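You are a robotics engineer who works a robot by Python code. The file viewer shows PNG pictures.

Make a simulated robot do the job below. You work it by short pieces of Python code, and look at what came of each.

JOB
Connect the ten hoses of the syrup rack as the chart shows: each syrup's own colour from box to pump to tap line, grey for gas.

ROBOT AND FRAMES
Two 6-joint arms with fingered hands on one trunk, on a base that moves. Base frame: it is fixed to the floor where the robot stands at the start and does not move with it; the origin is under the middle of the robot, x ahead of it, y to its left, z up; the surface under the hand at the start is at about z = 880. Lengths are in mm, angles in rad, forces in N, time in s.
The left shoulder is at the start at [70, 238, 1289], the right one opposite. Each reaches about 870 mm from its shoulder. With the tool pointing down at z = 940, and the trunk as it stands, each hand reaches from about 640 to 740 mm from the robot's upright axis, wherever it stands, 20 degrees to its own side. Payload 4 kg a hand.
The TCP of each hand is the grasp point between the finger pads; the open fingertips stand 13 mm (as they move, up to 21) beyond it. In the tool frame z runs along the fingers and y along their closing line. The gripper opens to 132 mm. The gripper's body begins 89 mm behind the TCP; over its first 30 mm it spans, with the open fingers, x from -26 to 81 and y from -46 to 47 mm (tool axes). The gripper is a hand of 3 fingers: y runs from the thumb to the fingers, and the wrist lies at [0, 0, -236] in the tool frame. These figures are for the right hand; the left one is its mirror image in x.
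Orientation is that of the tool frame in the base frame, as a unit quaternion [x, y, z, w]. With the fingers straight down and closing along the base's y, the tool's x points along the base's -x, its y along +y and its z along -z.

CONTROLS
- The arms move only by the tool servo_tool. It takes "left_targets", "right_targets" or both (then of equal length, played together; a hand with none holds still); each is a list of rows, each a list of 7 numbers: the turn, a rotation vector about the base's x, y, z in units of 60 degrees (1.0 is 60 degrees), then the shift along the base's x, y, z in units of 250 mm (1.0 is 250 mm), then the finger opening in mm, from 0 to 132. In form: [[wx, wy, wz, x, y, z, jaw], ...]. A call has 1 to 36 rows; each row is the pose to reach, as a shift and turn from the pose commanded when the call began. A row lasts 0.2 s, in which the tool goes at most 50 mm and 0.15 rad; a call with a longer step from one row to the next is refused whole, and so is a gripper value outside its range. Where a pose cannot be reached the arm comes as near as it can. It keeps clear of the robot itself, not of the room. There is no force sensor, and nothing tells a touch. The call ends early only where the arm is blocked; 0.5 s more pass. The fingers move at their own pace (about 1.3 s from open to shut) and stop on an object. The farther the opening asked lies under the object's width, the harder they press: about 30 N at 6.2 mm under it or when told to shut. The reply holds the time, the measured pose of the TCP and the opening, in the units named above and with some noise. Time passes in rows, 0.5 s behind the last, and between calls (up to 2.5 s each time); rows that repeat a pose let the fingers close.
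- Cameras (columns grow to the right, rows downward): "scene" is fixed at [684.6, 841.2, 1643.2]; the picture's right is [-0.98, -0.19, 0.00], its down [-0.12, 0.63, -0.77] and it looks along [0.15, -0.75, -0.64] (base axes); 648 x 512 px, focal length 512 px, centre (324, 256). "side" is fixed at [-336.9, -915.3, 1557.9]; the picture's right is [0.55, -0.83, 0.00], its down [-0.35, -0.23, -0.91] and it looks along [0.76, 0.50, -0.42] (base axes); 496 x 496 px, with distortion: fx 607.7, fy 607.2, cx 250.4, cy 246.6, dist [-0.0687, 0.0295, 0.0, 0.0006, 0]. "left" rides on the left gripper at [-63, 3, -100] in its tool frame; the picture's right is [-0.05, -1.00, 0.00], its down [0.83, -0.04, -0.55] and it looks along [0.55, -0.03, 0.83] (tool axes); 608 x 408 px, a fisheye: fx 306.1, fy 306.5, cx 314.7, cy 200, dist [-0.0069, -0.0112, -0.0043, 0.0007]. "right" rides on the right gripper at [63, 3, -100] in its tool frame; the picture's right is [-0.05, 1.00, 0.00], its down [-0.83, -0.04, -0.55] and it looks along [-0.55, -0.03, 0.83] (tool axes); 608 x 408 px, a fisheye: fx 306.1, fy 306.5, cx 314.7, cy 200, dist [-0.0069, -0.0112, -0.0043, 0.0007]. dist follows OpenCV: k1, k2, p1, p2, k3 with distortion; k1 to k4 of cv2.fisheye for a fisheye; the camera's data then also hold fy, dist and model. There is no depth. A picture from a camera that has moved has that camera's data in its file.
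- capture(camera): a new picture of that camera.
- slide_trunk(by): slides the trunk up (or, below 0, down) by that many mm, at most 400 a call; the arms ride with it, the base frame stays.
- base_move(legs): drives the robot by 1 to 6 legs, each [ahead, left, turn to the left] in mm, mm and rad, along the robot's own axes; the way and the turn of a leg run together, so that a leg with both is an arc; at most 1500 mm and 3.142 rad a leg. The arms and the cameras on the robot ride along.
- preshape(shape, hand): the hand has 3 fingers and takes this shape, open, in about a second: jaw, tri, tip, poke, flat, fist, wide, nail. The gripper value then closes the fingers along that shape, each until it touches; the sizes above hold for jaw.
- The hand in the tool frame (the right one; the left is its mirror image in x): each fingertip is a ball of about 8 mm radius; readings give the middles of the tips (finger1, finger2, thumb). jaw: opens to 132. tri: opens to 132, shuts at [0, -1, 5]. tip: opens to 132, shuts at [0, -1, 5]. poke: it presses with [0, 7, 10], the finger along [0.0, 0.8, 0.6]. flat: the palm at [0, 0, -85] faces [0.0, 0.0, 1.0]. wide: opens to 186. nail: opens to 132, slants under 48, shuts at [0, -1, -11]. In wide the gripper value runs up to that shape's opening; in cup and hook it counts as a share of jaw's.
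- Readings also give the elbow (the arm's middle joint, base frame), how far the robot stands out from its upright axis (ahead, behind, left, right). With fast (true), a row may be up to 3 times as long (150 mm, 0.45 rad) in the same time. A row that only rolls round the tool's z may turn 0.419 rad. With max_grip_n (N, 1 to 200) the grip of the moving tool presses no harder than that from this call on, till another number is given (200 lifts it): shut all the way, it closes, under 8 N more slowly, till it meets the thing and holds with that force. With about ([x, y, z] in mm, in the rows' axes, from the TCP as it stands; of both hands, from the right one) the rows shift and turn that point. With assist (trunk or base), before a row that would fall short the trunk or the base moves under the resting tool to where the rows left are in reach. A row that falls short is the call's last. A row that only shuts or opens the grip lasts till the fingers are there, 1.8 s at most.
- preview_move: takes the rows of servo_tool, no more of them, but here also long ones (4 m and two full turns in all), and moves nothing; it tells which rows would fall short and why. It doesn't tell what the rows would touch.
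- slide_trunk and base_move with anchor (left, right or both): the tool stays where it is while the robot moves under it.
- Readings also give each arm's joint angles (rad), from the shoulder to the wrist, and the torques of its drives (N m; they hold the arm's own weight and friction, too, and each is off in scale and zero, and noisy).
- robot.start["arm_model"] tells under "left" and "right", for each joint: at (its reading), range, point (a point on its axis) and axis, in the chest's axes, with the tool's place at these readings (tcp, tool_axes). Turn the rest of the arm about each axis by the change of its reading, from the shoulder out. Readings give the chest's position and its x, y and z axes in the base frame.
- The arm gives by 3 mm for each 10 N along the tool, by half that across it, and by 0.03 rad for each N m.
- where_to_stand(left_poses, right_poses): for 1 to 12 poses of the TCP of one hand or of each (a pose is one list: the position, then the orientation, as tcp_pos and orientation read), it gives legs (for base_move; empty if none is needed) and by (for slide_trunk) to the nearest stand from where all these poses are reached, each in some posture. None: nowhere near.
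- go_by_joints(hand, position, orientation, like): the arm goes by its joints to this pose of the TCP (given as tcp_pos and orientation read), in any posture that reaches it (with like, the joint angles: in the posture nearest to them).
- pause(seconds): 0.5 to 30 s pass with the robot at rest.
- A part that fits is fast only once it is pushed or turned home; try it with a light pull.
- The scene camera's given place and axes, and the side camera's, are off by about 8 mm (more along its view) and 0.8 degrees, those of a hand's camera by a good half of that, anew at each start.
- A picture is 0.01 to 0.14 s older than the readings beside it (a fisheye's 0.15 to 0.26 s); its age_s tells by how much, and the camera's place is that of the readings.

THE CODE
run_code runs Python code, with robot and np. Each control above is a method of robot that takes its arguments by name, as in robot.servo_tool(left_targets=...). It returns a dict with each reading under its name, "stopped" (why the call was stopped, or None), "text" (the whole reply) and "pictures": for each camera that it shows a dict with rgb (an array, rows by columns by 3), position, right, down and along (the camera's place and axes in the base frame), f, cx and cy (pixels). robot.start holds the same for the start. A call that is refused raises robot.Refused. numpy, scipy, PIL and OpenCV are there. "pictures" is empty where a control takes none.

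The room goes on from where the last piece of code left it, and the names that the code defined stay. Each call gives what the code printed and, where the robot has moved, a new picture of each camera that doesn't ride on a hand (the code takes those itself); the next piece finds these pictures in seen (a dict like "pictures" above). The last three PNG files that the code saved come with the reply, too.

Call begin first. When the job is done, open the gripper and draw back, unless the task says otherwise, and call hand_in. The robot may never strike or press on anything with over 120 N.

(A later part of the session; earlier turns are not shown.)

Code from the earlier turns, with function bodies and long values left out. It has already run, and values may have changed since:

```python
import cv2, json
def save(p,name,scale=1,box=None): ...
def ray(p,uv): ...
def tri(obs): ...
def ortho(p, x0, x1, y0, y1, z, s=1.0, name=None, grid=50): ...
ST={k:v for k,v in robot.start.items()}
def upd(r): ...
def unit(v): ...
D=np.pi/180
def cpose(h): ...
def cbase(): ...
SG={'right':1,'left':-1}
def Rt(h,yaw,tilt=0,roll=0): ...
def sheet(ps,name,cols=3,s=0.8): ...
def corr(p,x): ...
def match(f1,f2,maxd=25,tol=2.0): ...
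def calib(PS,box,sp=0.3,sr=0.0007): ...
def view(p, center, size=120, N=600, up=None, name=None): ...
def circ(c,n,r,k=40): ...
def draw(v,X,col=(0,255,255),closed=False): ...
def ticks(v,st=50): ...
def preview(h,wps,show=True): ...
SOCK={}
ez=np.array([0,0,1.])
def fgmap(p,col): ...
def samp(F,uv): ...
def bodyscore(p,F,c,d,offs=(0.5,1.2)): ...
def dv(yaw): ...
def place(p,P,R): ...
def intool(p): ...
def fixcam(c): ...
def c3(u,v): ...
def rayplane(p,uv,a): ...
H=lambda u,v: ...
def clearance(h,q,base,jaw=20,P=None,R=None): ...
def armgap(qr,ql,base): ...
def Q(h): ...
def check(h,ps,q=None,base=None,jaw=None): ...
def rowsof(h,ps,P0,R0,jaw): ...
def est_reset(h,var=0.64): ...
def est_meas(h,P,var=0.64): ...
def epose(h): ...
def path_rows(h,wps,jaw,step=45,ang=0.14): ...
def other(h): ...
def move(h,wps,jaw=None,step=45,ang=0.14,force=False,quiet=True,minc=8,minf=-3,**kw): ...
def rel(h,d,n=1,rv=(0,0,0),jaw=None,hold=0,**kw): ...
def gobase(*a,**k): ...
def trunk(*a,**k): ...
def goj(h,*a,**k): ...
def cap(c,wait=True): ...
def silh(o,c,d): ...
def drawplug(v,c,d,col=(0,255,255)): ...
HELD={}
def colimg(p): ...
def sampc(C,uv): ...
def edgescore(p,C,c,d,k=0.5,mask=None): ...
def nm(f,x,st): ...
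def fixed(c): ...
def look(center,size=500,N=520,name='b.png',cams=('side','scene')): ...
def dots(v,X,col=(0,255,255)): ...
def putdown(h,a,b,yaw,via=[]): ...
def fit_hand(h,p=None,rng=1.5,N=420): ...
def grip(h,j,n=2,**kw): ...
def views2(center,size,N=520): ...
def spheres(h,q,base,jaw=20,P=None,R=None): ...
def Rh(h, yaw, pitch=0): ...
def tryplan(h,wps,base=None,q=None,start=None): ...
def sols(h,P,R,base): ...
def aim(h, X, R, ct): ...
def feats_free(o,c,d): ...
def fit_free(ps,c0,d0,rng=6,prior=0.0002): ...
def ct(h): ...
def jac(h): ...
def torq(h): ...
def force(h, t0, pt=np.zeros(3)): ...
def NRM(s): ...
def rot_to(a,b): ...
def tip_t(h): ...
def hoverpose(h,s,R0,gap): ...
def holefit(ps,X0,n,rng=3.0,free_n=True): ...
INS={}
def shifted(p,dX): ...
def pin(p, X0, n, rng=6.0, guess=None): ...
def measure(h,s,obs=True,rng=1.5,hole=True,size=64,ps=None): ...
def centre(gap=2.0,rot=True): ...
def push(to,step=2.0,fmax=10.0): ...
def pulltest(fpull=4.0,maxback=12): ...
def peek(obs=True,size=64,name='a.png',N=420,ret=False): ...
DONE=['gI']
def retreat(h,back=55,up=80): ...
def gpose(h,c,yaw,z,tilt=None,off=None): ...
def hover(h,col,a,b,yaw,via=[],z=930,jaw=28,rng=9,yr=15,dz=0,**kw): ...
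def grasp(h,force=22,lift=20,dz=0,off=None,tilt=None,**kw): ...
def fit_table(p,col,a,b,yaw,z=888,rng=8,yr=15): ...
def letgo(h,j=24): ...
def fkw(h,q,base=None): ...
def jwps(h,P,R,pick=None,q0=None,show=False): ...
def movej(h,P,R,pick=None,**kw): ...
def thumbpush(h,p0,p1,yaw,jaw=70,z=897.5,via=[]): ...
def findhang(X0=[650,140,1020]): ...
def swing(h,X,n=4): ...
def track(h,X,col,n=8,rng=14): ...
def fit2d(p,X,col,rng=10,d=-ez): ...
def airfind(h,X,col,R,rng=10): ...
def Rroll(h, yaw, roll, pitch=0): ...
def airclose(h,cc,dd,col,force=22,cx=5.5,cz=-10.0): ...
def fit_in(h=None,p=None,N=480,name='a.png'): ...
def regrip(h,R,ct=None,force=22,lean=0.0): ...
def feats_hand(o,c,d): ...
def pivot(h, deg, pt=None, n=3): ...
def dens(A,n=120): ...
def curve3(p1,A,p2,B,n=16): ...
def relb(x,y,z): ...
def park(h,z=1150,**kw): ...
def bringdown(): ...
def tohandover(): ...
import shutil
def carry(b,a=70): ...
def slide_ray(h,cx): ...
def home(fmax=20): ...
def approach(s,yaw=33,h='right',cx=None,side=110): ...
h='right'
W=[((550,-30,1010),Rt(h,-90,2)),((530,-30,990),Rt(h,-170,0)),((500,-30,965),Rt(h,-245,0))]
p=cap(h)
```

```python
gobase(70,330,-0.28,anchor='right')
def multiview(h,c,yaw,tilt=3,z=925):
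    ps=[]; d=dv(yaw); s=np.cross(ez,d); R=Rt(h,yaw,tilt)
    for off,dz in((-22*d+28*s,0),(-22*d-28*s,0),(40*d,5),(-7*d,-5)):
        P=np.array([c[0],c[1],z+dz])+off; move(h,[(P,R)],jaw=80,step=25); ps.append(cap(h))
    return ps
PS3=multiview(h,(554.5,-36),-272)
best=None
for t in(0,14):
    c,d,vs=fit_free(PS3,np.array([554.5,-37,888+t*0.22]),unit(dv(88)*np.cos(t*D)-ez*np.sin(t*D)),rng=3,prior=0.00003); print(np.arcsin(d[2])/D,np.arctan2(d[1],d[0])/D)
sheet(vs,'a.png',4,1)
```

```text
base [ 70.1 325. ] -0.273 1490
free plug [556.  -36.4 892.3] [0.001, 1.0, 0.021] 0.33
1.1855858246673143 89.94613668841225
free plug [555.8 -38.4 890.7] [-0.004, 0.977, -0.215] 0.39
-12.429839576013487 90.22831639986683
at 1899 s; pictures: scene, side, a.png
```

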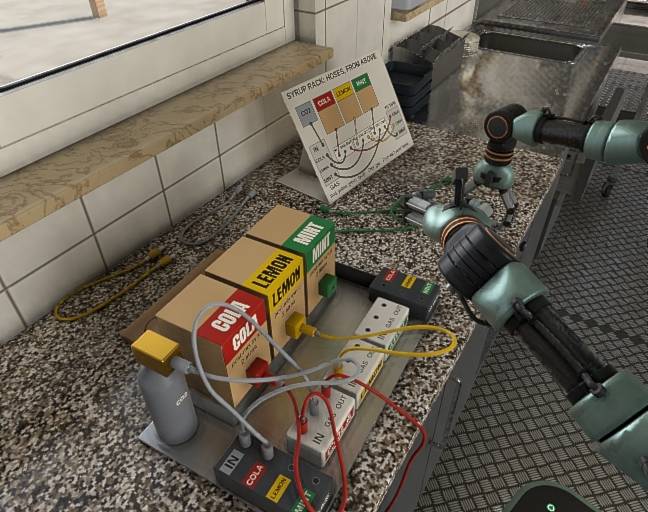

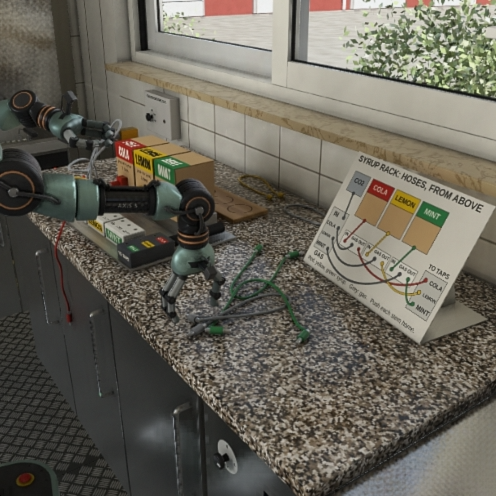

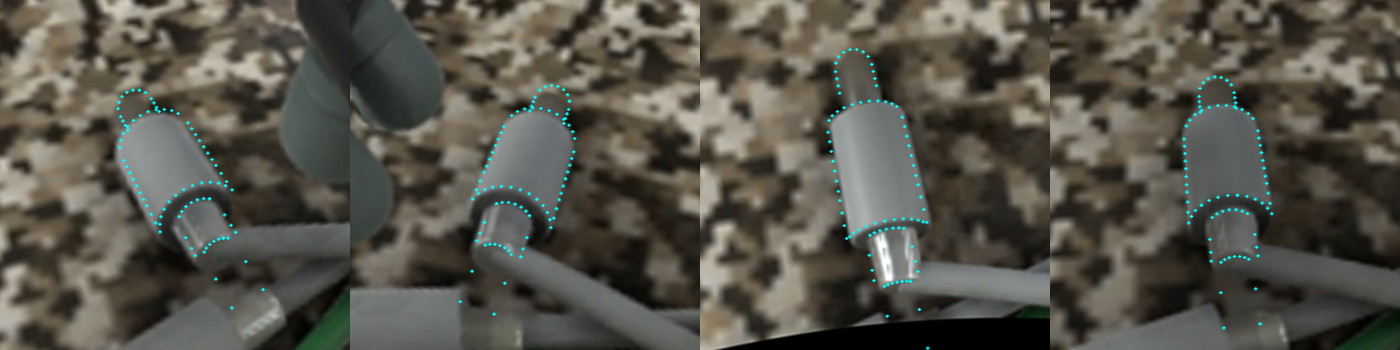

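```python
def grasp3(h,c,d,col,yaw,pitch=5,ct=(7.8,-0.5,-10.3),jaw=26,lift=20,force=22):
    R=Rt(h,yaw,np.arcsin(d[2])/D+pitch); ct=np.array([-ct[0]*SG[h],ct[1],ct[2]]); G=c-R@ct
    move(h,[(G+[0,0,35],R)],jaw=jaw,step=20); grip(h,jaw,3); move(h,[(G+[0,0,12],R)],step=8,minf=-8); move(h,[(G,R)],step=4,minf=-9)
    p=cap(h); uv,s=fit2d(p,c,col,2.5,d=d); v=ray(p,uv); c2=p['position']+v*((c-p['position'])@v); P,R_=p['tcp']; dP=c2-R_@ct-P; dP[2]=max(dP[2],877.5-P[2]); print('corr',dP,round(s,2))
    w=view(p,c2,64,420,up=d); dots(w,feats_hand(p['position'],c2,d)[0])
    if 0.5<np.linalg.norm(dP)<4: rel(h,dP); P=P+dP
    HELD[h]=(R_.T@(c2-P),R_.T@d,col); print('c_t',HELD[h][0])
    grip(h,0,max_grip_n=5); grip(h,0,max_grip_n=force); rel(h,[0,0,lift],3)
    sheet([w,fit_hand(h,rng=2)],'a.png',2,1)
grasp3(h,c,d,'e',-269.8,pitch=6)
```

```text
corr [-0.4 -0.  -0.2] 0.54
c_t [ -7.8  -0.1 -10.1]
right held c [ -7.7  -0.9 -10. ] yaw -1.8 pitch 6.7 shift [-0.  -0.5 -2.  -0.6] score 0.36 y [10.1, 11.9, -14.0]
at 1908 s; pictures: scene, side, a.png
```

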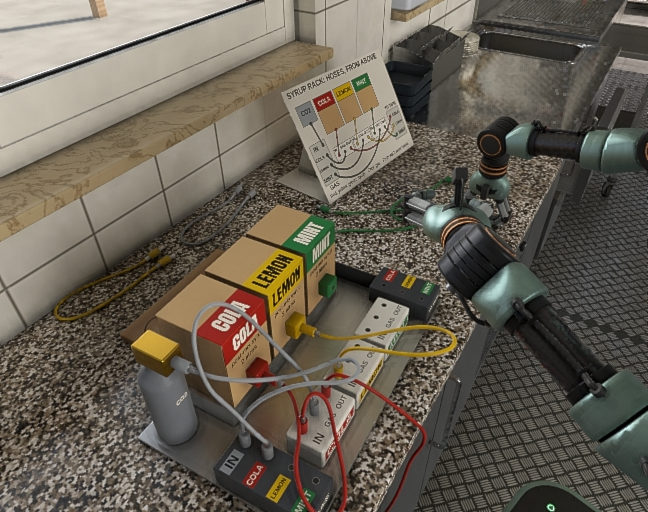

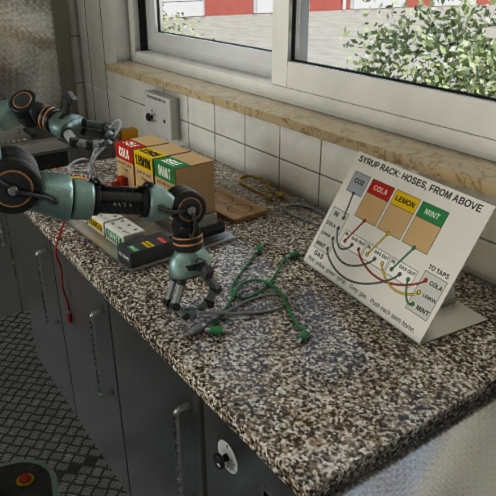

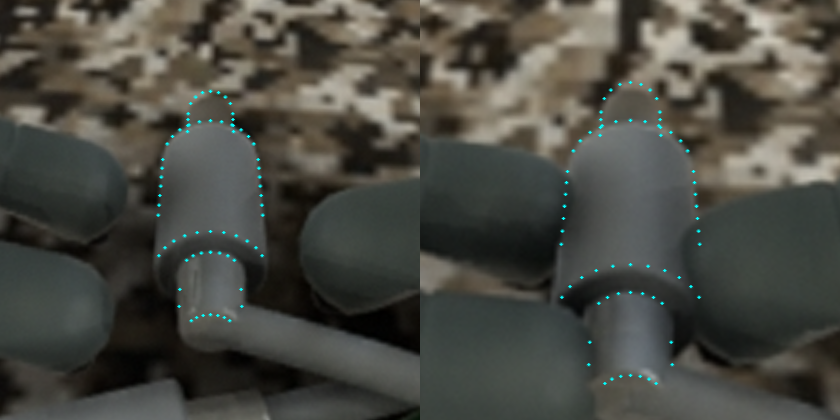

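```python
move(h,[((560,-50,960),Rt(h,-235,0)),((590,-60,1020),Rt(h,-180,0))],step=15,ang=0.12)
gobase(90,250,0,anchor='right')
move(h,[((630,-60,1050),Rt(h,-100,3)),((670,-60,1075),Rt(h,-20,18)),((700,-50,1150),Rt(h,12,52))],step=15,ang=0.12); upd(robot.pause(seconds=1)); v1=views2((660,-50,1000),520,480)
move(h,[((710,-30,1230),Rt(h,28,78)),((715,0,1330),Rt(h,38,90))],step=12,ang=0.1); upd(robot.pause(seconds=1)); v2=views2((660,-50,1000),520,480)
sheet(v1+v2,'a.png',2,1)
```

```text
base [ 87.6 254.4] -0.003 1488
at 1930 s; pictures: scene, side, a.png
```

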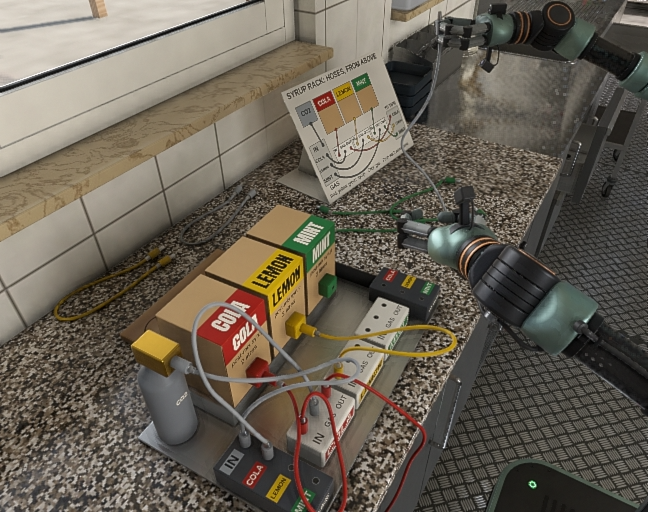

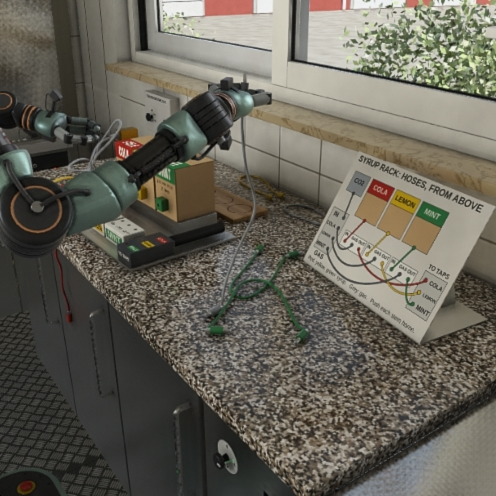

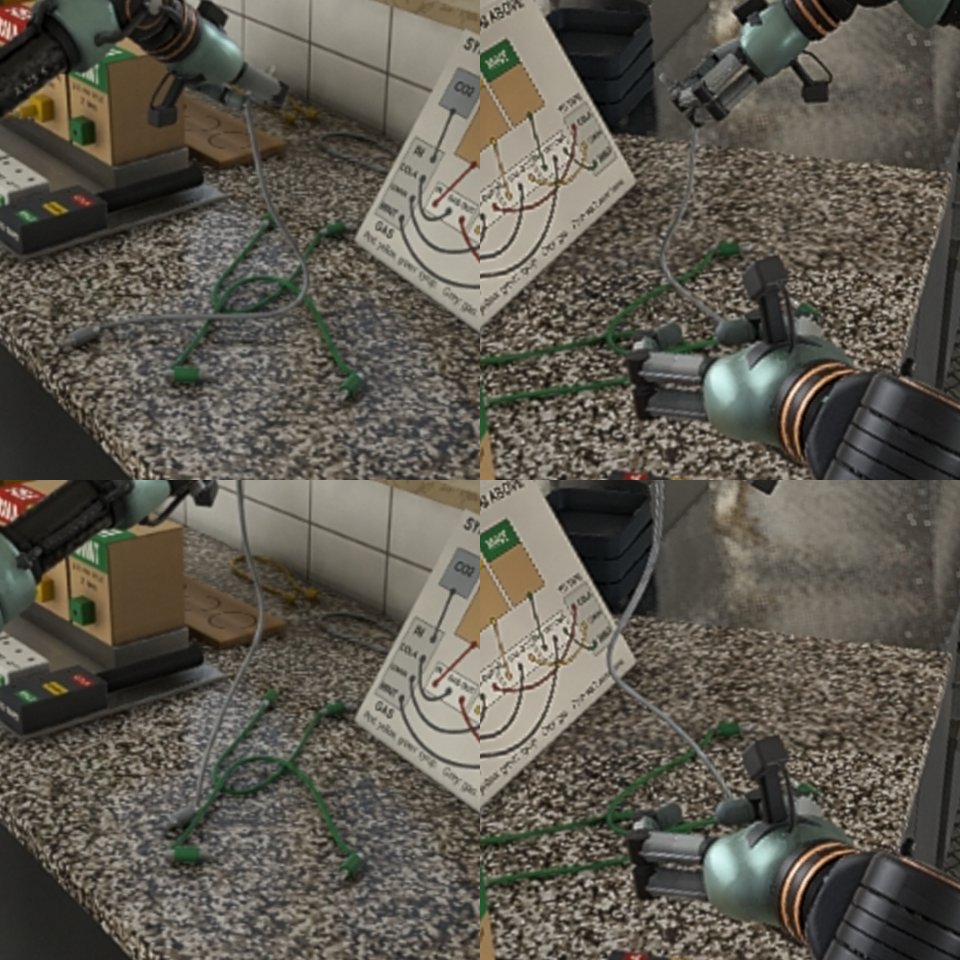

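```python
move(h,[((700,20,1410),Rt(h,45,92)),((680,80,1485),Rt(h,58,92))],step=10,ang=0.08)
gobase(110,150,0,anchor='right')
FV=tohandover()
```

```text
base [112.8 150. ] 0.005 1490
at 1966 s; pictures: scene, side, a.png
```

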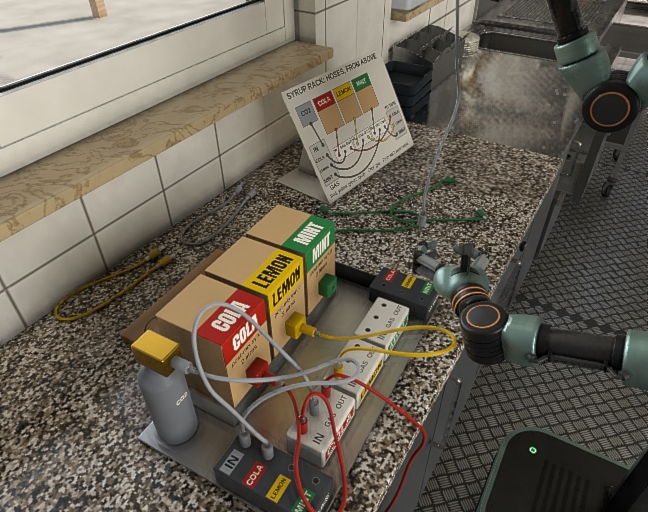

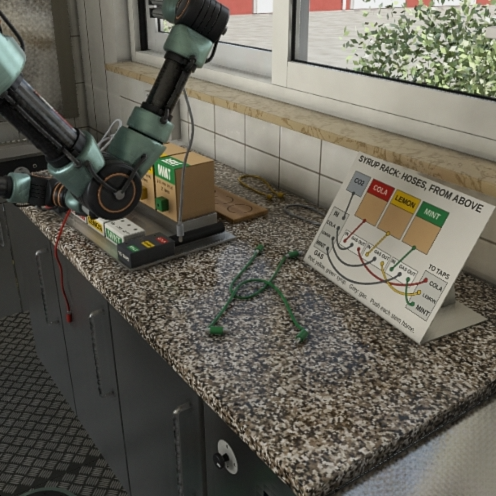

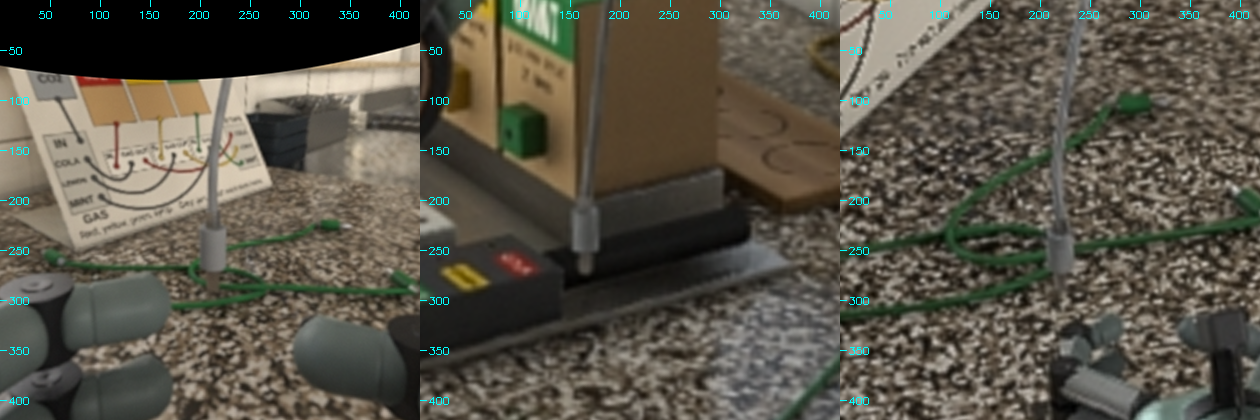

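```python
X,e=tri([(FV[0],(213,250)),(FV[1],(166,230)),(FV[2],(220,253))]); print(X,e)
cc,dd=airfind('left',X+np.array([6,-10,-3]),'e',Rh('left',-55,6))
```

```text
[ 633.4  161.6 1004.2] [array([-1.4,  1.7]), array([ 3.7, -3. ]), array([4.5, 1.8])]
X [ 639.   151.5 1002.8] [[-0.1, -0.2], [0.1, -0.4], [0.6, -1.1], [-1.2, -0.7], [0.7, 3.0]] in tool [ 5.   0.5 -5.2]
at 1979 s; pictures: scene, side, a.png
```

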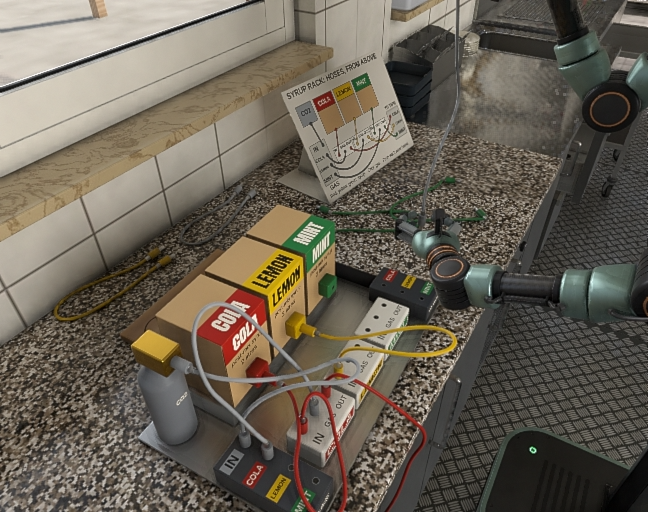

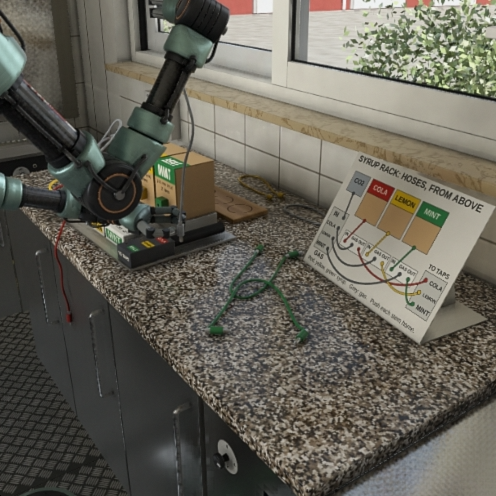

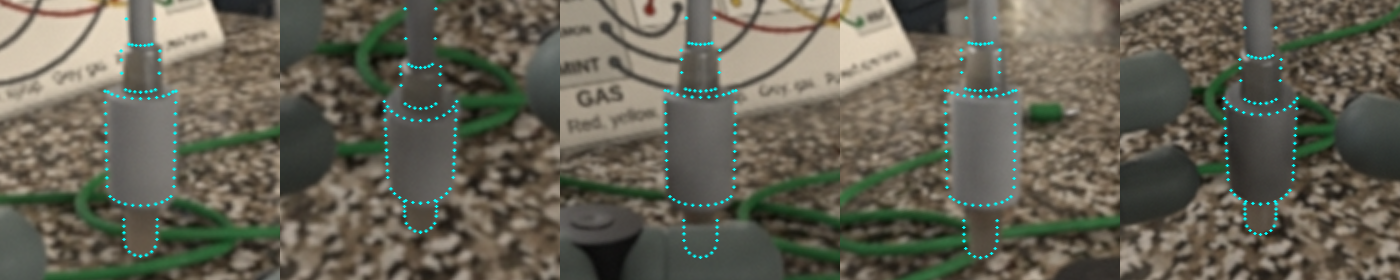

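```python
airclose('left',cc,dd,'e',cx=7.8,cz=-10.8); shutil.copy('b.png','c.png')
if ST['left_finger_gap']>5:
    move('left',[((650,230,1080),Rh('left',-45,5))],step=20,ang=0.1)
    move('right',[((620,50,1410),Rroll('right',60,150)),((590,-20,1300),Rroll('right',48,90,10))],step=25,ang=0.1); v1=views2((620,110,1200),560,480)
    move('right',[((580,-30,1180),Rroll('right',42,40,10)),((570,-10,1120),Rh('right',40,5))],step=25,ang=0.1)
    sheet(v1+views2((620,110,1200),560,480),'a.png',2,1); sheet([fit_hand('left'),fit_hand('right')],'b.png',2,1)
```

```text
left held c [  8.4  -1.6 -11.2] yaw -2.0 pitch 2.8 shift [0.6 0.3 2.2 3.1] score 0.26 y [12.2, 13.2, -14.9]
left held c [  8.5  -1.6 -11.3] yaw -1.3 pitch 2.2 shift [ 0.1  0.1 -0.6  0.5] score 0.25 y [10.1, 11.9, -13.8]
left held c [  9.   -1.1 -11.4] yaw -1.3 pitch 1.4 shift [ 0.5 -0.5 -0.   0.8] score 0.27 y [10.1, 11.9, -13.8]
right held c [-6.4 -0.8 -9.8] yaw -0.9 pitch 10.3 shift [-1.2 -0.1  0.9 -3.6] score 0.27 y [10.1, 11.9, -14.0]
at 1995 s; pictures: scene, side, c.png, a.png, b.png
```

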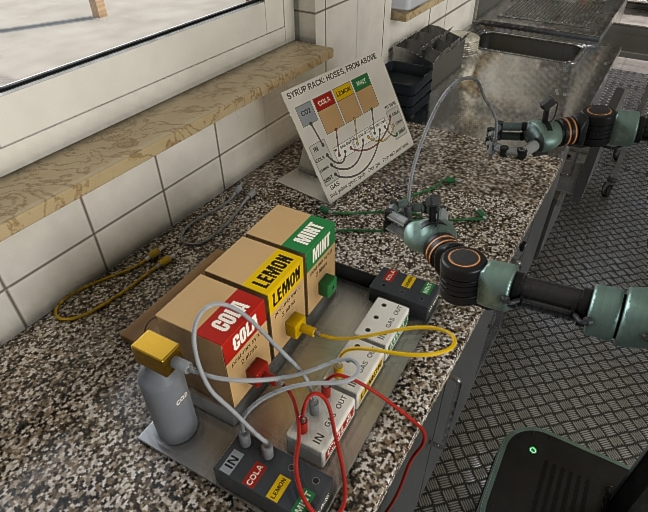

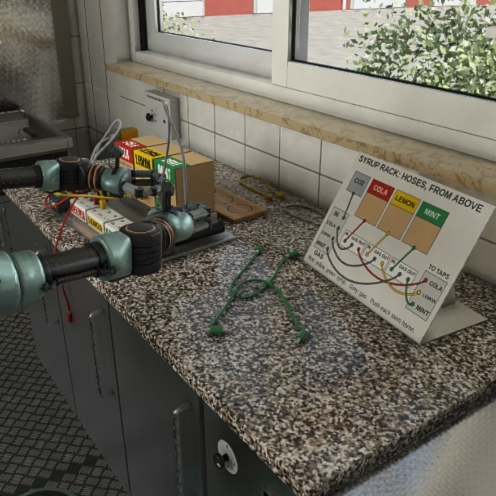

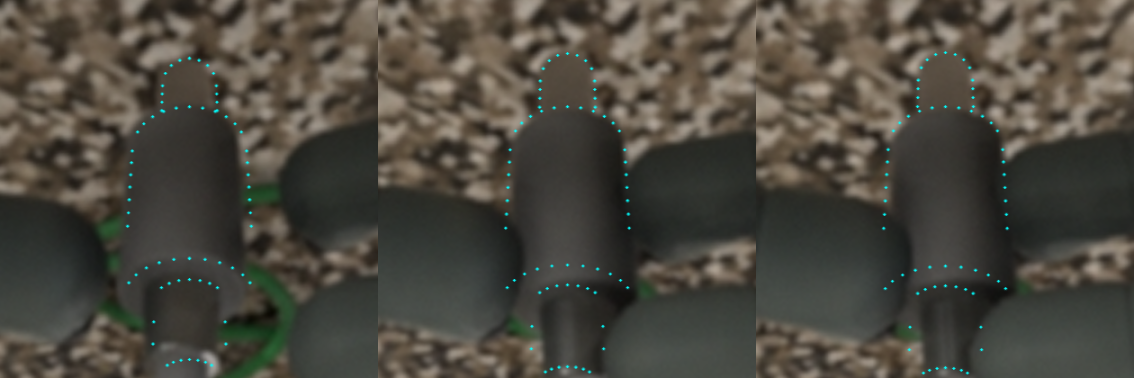

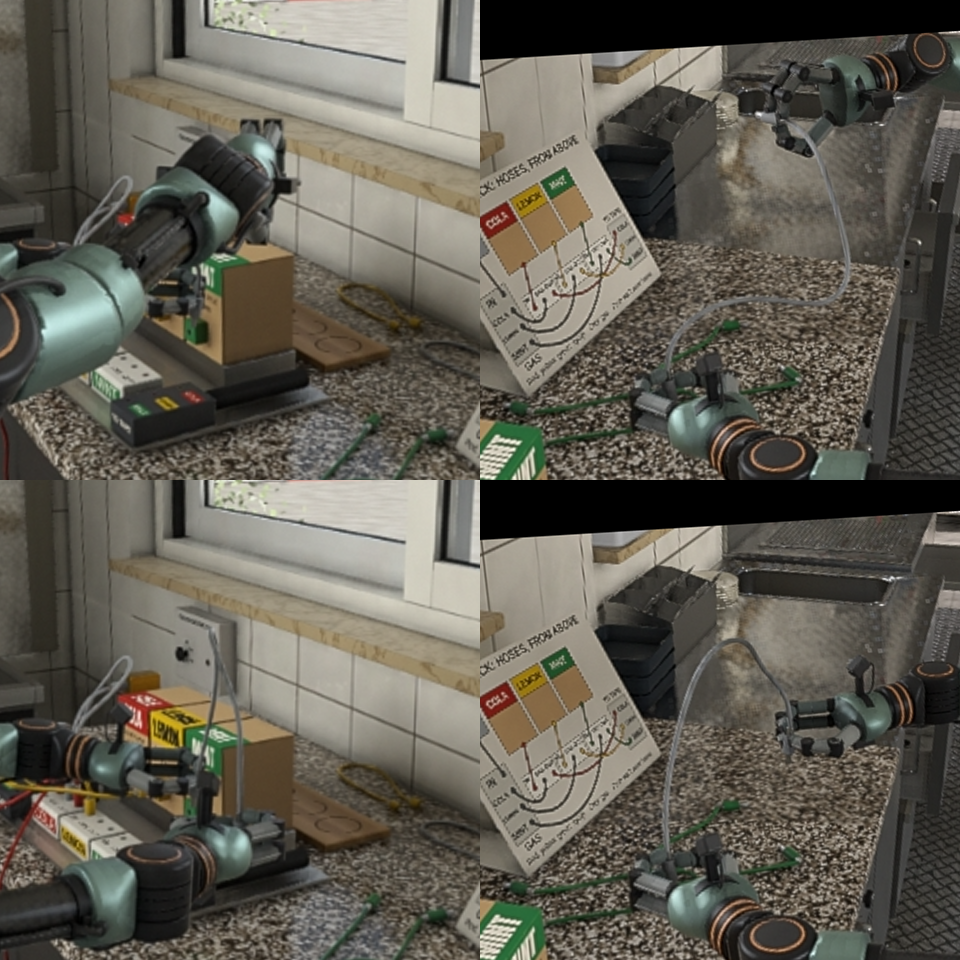

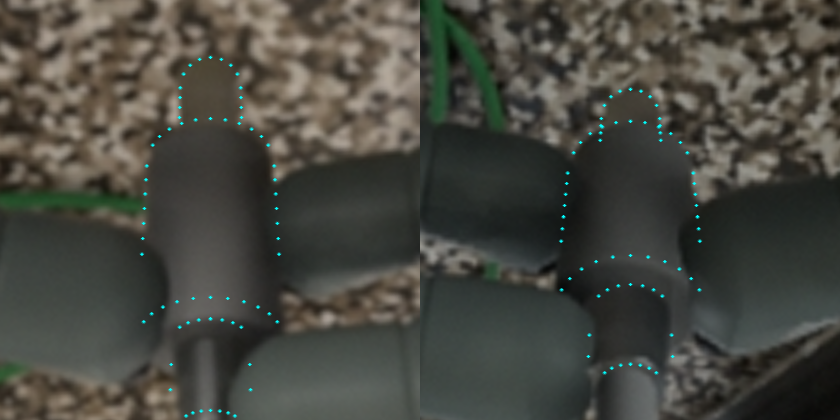

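```python
slide_ray('right',-7.6)
move('left',[((540,220,1160),Rh('left',-50,5))],step=25); move('right',[((550,10,1140),Rh('right',45,5))],step=25)
gobase(70,700,0)
h='left'; HELD[h]=(np.array([8.5,-1.3,-10.5]),unit(np.array([1,-0.06,0.035])),'e')
PH,RH=hoverpose(h,'gL',Rh(h,-55,5),12); print(PH,RH[:,2]*100,cpose('right')[0])
move('right',[((510,580,1120),Rh('right',50,15))],step=25)
move(h,[((550,830,1090),Rh(h,-55,5)),((600,830,990),RH)],step=20)
move(h,[((606,770,980),RH),(PH,RH)],step=8)
v=fit_hand(h); measure(h,'gL',obs=False)
pr=cap('right'); sheet([v,view(pr,SOCK['gL']+[0,0,20],140,420,up=ez),view(fixed('scene'),SOCK['gL']+[0,-40,60],400,420,up=ez)],'b.png',3,1)
```

```text
c_t [-7.6 -0.9 -8.3]
base [ 67.1 693.7] -0.004 1490
[606.9 705.9 978.7] [ 57.6 -81.7  -3.5] [ 508.5  548.8 1140.1]
left held c [  8.1  -1.1 -11.1] yaw -1.6 pitch -2.4 shift [-0.4  0.1 -1.8  4.4] score 0.28 y [10.1, 11.9, -13.8]
pins [([0.6, 0.5, -0.1], np.float64(0.81))]
tip-hole [-0.2  3.5 11.7] axis err deg [-1.2  4.8  0.2] c_t [  8.1  -1.1 -11.1] d_t [99.9 -2.9 -4.2]
at 2013 s; pictures: scene, side, a.png, b.png
```

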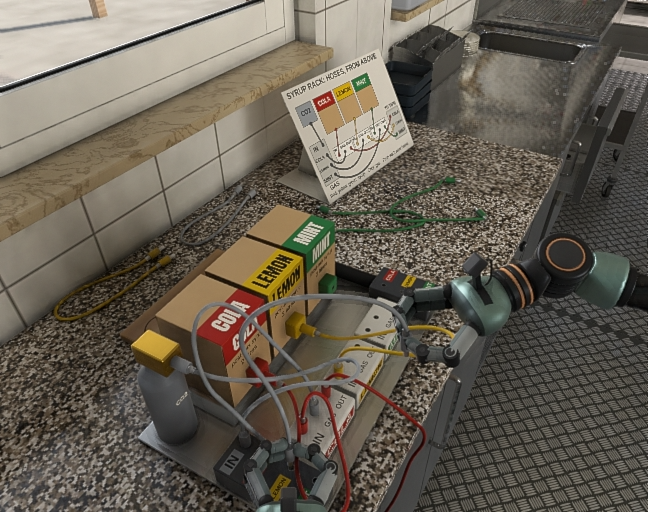

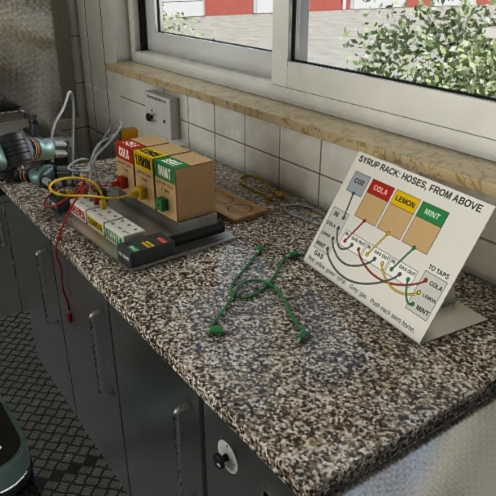

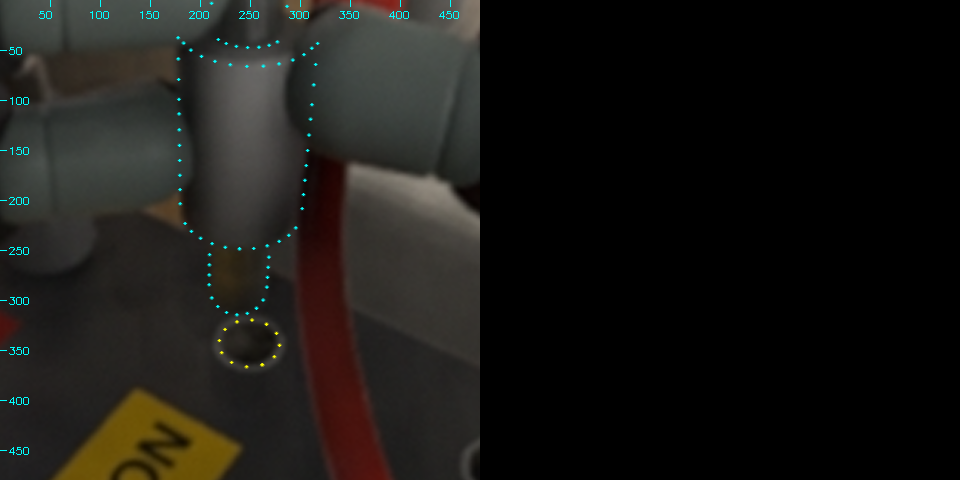

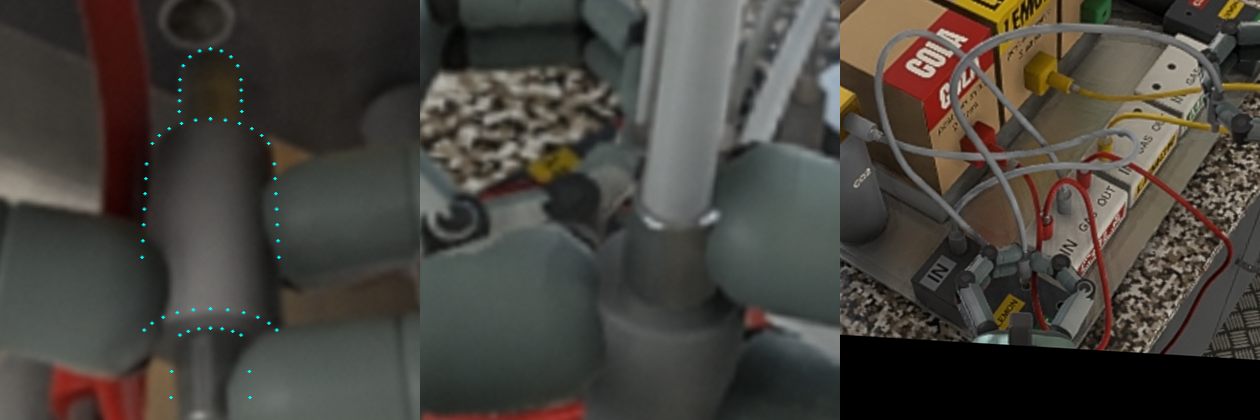

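```python
move('right',[((460,620,1080),Rh('right',48,18)),((450,635,995),Rh('right',45,22))],step=20)
slide_ray(h,9.5)
measure(h,'gL',obs=True,rng=3)
```

```text
c_t [ 9.5 -1.2 -9.3]
pins [([0.3, 0.7, -0.4], np.float64(0.79)), ([3.1, -3.2, 1.2], np.float64(0.1))]
free plug [602.5 711.9 965.4] [-0.028, 0.096, -0.995] 0.27
tip-hole [1.7 0.5 7.1] axis err deg [-1.6  5.5  0.3] c_t [12.2 -1.4 -6.7] d_t [99.8 -2.7 -5.7]
at 2016 s; pictures: scene, side, a.png
```

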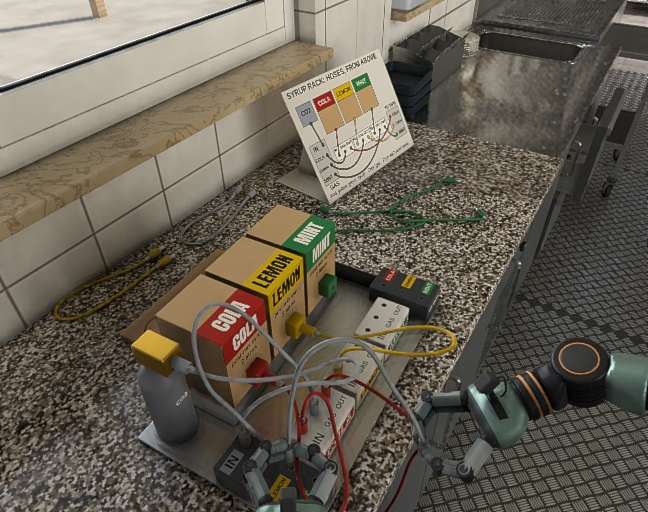

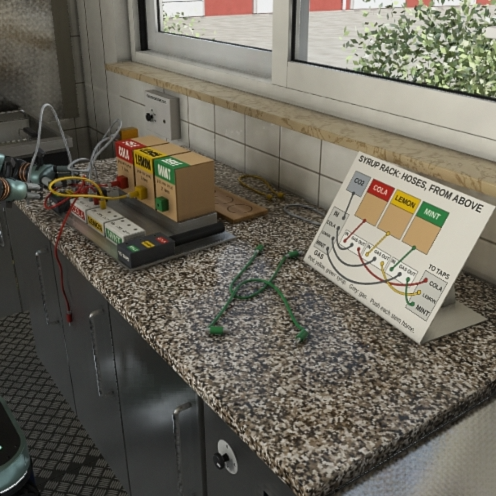

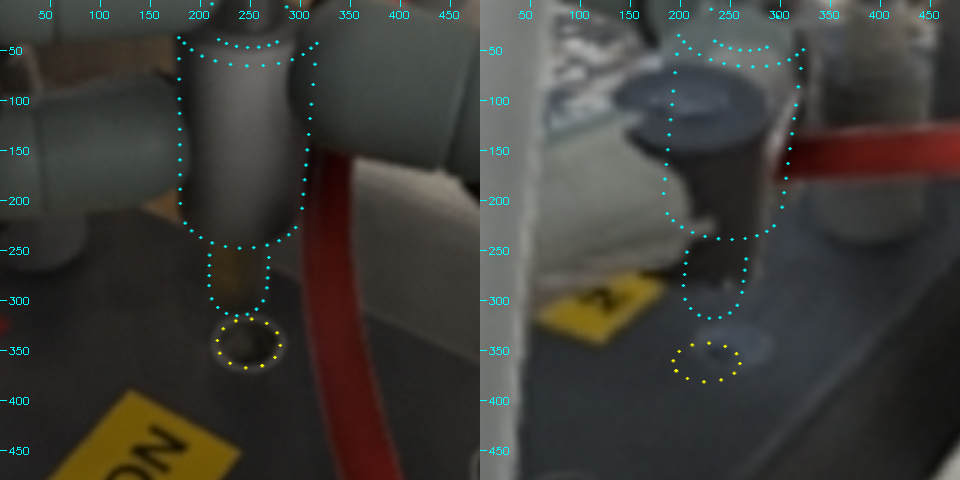

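```python
HELD[h]=(np.array([9.5,-1.2,-9.3]),unit(np.array([1,-0.03,-0.035])),'e'); slide_ray(h,10.7)
measure(h,'gL',obs=False)
centre(3)
push(12,1.5,7)
fit_in(lo=4);
print(cpose(h)[0],clearance(h,Q(h),cbase(),0,*cpose(h)))
```

```text
c_t [10.7 -1.3 -7.8]
pins [([0.4, 0.8, -0.3], np.float64(0.79))]
tip-hole [1.6 0.9 8.7] axis err deg [-1.   4.4  0.2] c_t [10.7 -1.3 -7.8] d_t [99.9 -3.  -3.5]
-1.5/-1.1 F-0.1 lat[0, 1, 0] | 0.0/-0.5 F-0.2 lat[0, 0, 0] | 1.5/1.7 F-0.2 lat[0, 1, 0] | 3.0/3.0 F-0.4 lat[0, 0, 0] | 4.5/4.0 F0.5 lat[0, 0, 0] | 6.0/5.5 F-0.1 lat[-1, 2, 0] | 7.5/8.2 F2.6 lat[-1, 2, 0] | 9.0/8.2 F3.4 lat[-1, 1, 0] | 10.5/8.7 F4.6 lat[0, 1, 0] | 12.0/9.8 F3.0 lat[0, 1, 0]
depth 8.2 lean away -1.1 left -2.1 off 0.0 -0.1 score 0.30 c_t [10.3 -2.3 -8.5] d_t [100.    0.5  -1.5]
[605.  707.5 961. ] [(11.9, 'counter', 'fore'), (9.1, 'gas', 'finger')]
at 2025 s; pictures: scene, side, a.png
```

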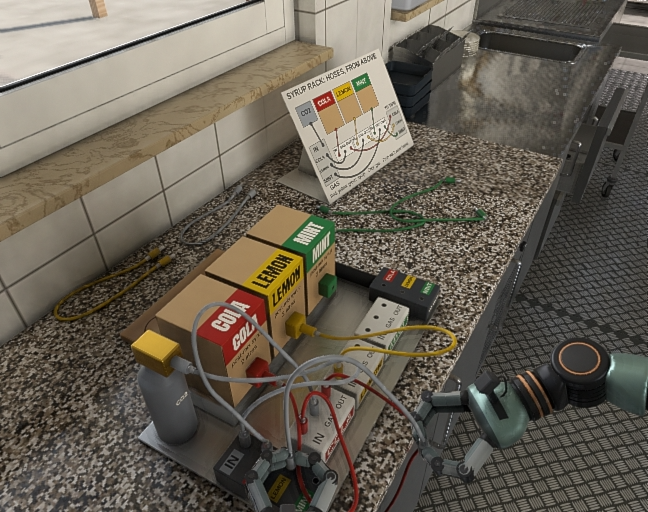

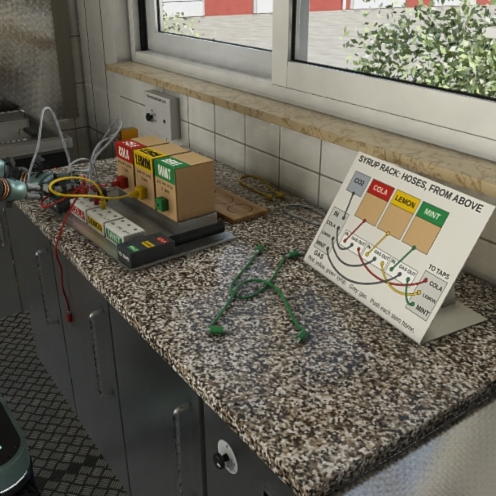

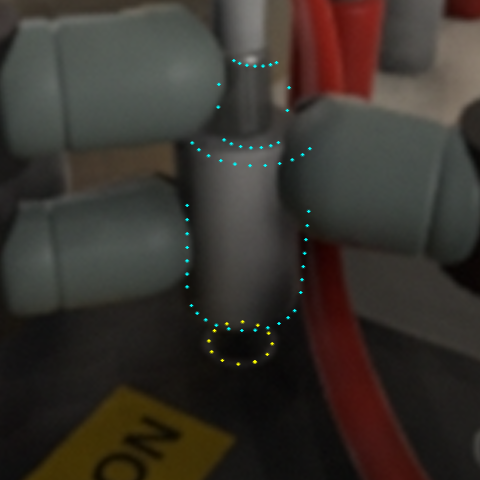

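```python
push(13.5,1.5,7); rel(h,[0,0,1.5])
regrip(h,Rh(h,-55,5),ct=(8.7,-0.7,-10.0)); shutil.copy('a.png','b.png')
```

```text
13.5/11.3 F4.0 lat[0, 0, 0]
depth 10.7 lean away -0.5 left -1.7 off -0.1 -0.5 score 0.30 c_t [10.3 -1.6 -7.9] d_t [100.   -0.2  -2.5]
depth 12.2 lean away 0.6 left -1.4 off -0.1 0.0 score 0.29 c_t [ 9.2 -2.8 -9.6] d_t [99.7  2.9  7.1]
depth 11.9 lean away -1.0 left -0.7 off -0.1 -0.4 score 0.28 c_t [  9.2  -2.8 -10.3] d_t [99.5  1.4 10. ]
at 2033 s; pictures: scene, side, a.png, b.png
```

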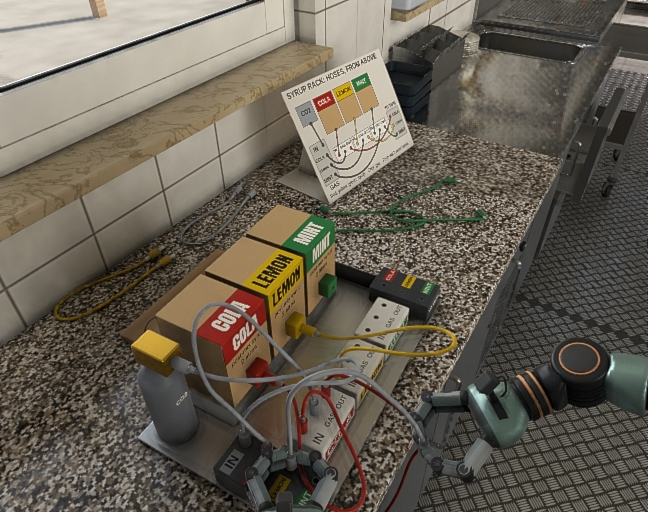

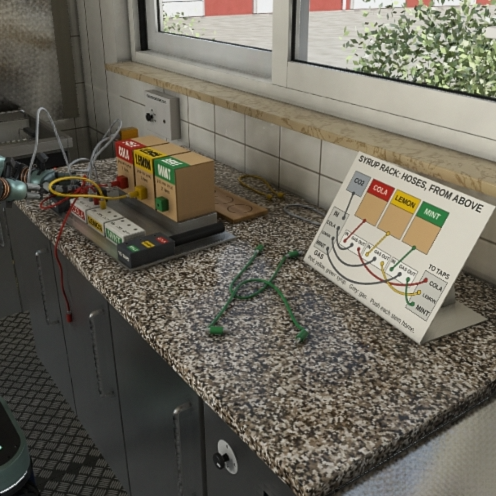

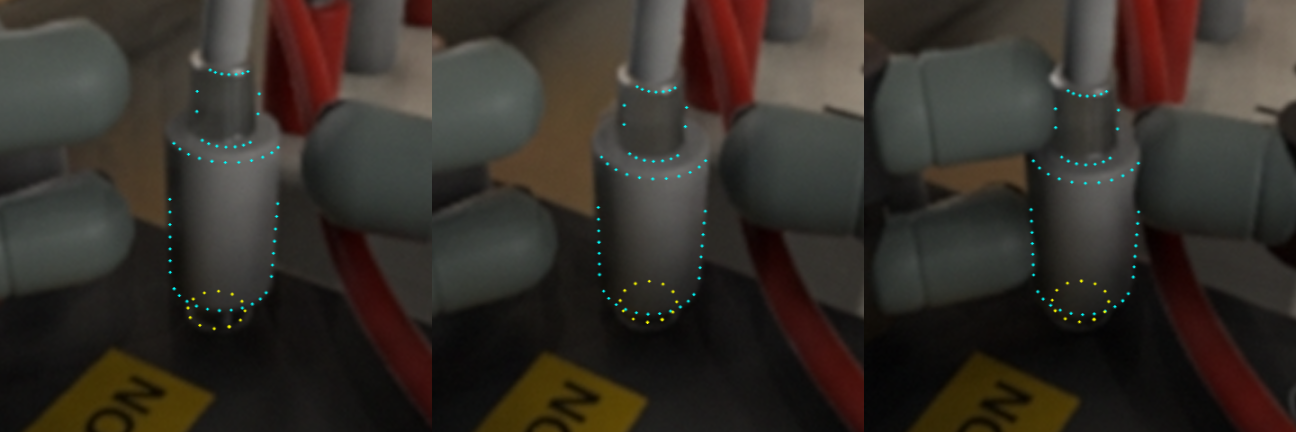

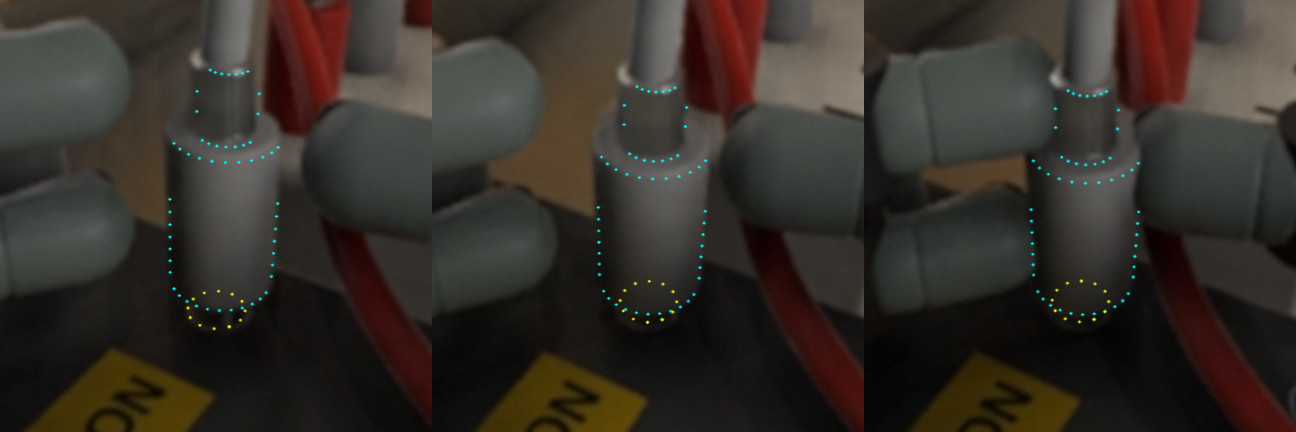

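```python
rel(h,-cpose(h)[1][:,1]*1.0); upd(robot.pause(seconds=0.5)); INS['t0']=torq(h)
home()
```

```text
11.0/9.6 F0.5 lat[-2, 2, 0] | 12.5/9.7 F3.1 lat[-1, 2, 0] | 14.0/10.7 F5.7 lat[0, 0, 0] | 15.5/12.4 F7.8 lat[2, 0, 0] | 17.0/12.4 F9.7 lat[0, 0, 0] | 18.5/11.9 F11.7 lat[1, 0, 0] | 20.0/12.4 F12.8 lat[-1, 2, 0] | 21.5/16.3 F10.2 lat[1, -1, 0] | 23.0/17.3 F12.4 lat[1, 0, 0] | 24.5/17.5 F15.4 lat[1, 0, 0] | 26.0/17.7 F19.7 lat[1, 0, 0] | 27.5/17.4 F23.4 lat[2, -3, 0]
depth 17.9 lean away 0.9 left -0.1 off -0.1 -0.5 score 0.35 c_t [  7.5  -2.1 -11.8] d_t [99.8  0.   5.8]
pull 25.5/17.3 F18.3 | 23.5/17.3 F16.6 | 21.5/17.1 F11.2 | 19.5/16.9 F5.5 | 17.5/17.0 F2.1 | 16.5/16.9 F-0.7 | 15.5/16.7 F-2.6 | 14.5/16.3 F-5.4
depth 18.8 lean away -0.6 left -1.7 off -0.1 -0.4 score 0.33 c_t [ 9.7 -1.9 -9.9] d_t [99.5  3.2  9.6]
at 2045 s; pictures: scene, side, a.png
```

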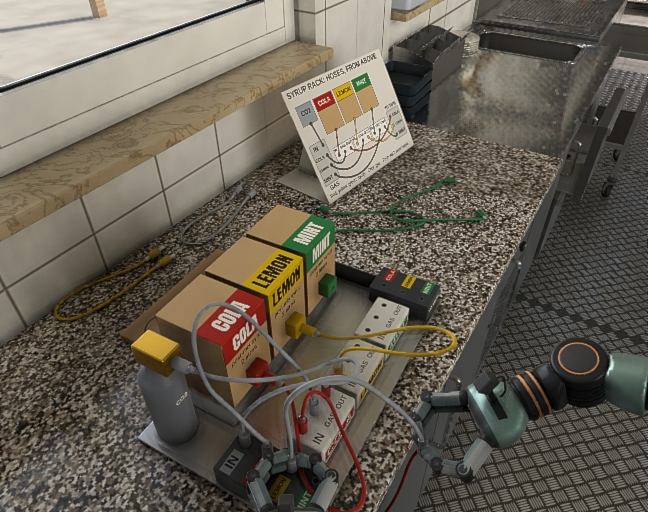

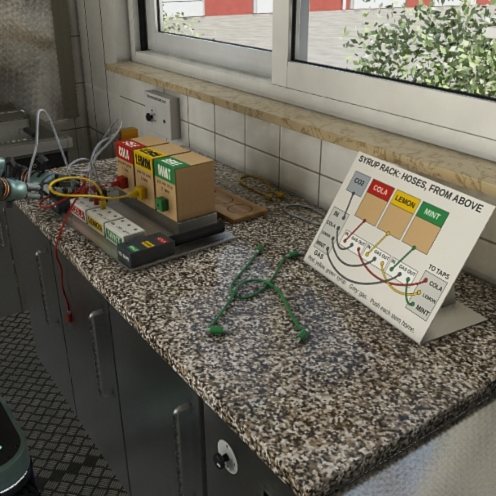

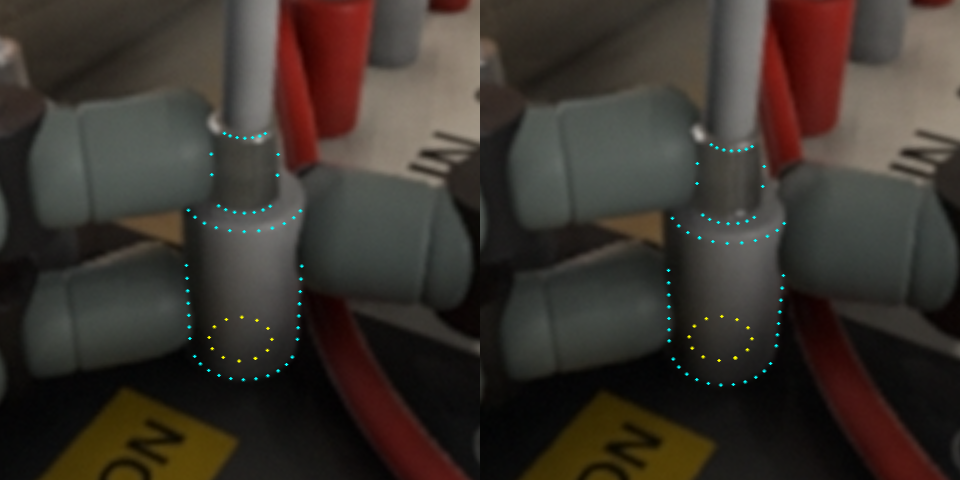

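```python
letgo('left',22); DONE.append('gL'); HELD.pop('left')
retreat('left',back=70,up=50)
h='right'
move(h,[((470,620,1090),Rh(h,45,15)),((520,540,1140),Rh(h,40,10)),((570,440,1120),Rh(h,35,10)),((605,415,1040),Rh(h,33,10))],step=20)
v=fit_hand(h); slide_ray(h,-7.8); v1=views2((600,540,1050),460,480)
sheet(v1+[cv2.resize(v['rgb'],(480,480))],'a.png',3,0.9); save(cap(h),'b.png',1.2)
```

```text
right held c [-7.8 -0.7 -8.2] yaw -1.2 pitch 10.7 shift [ 0.2  0.2 -0.3 -0.4] score 0.28 y [10.1, 11.9, -14.0]
c_t [-7.8 -0.7 -8.1]
at 2056 s; pictures: scene, side, a.png, b.png
```

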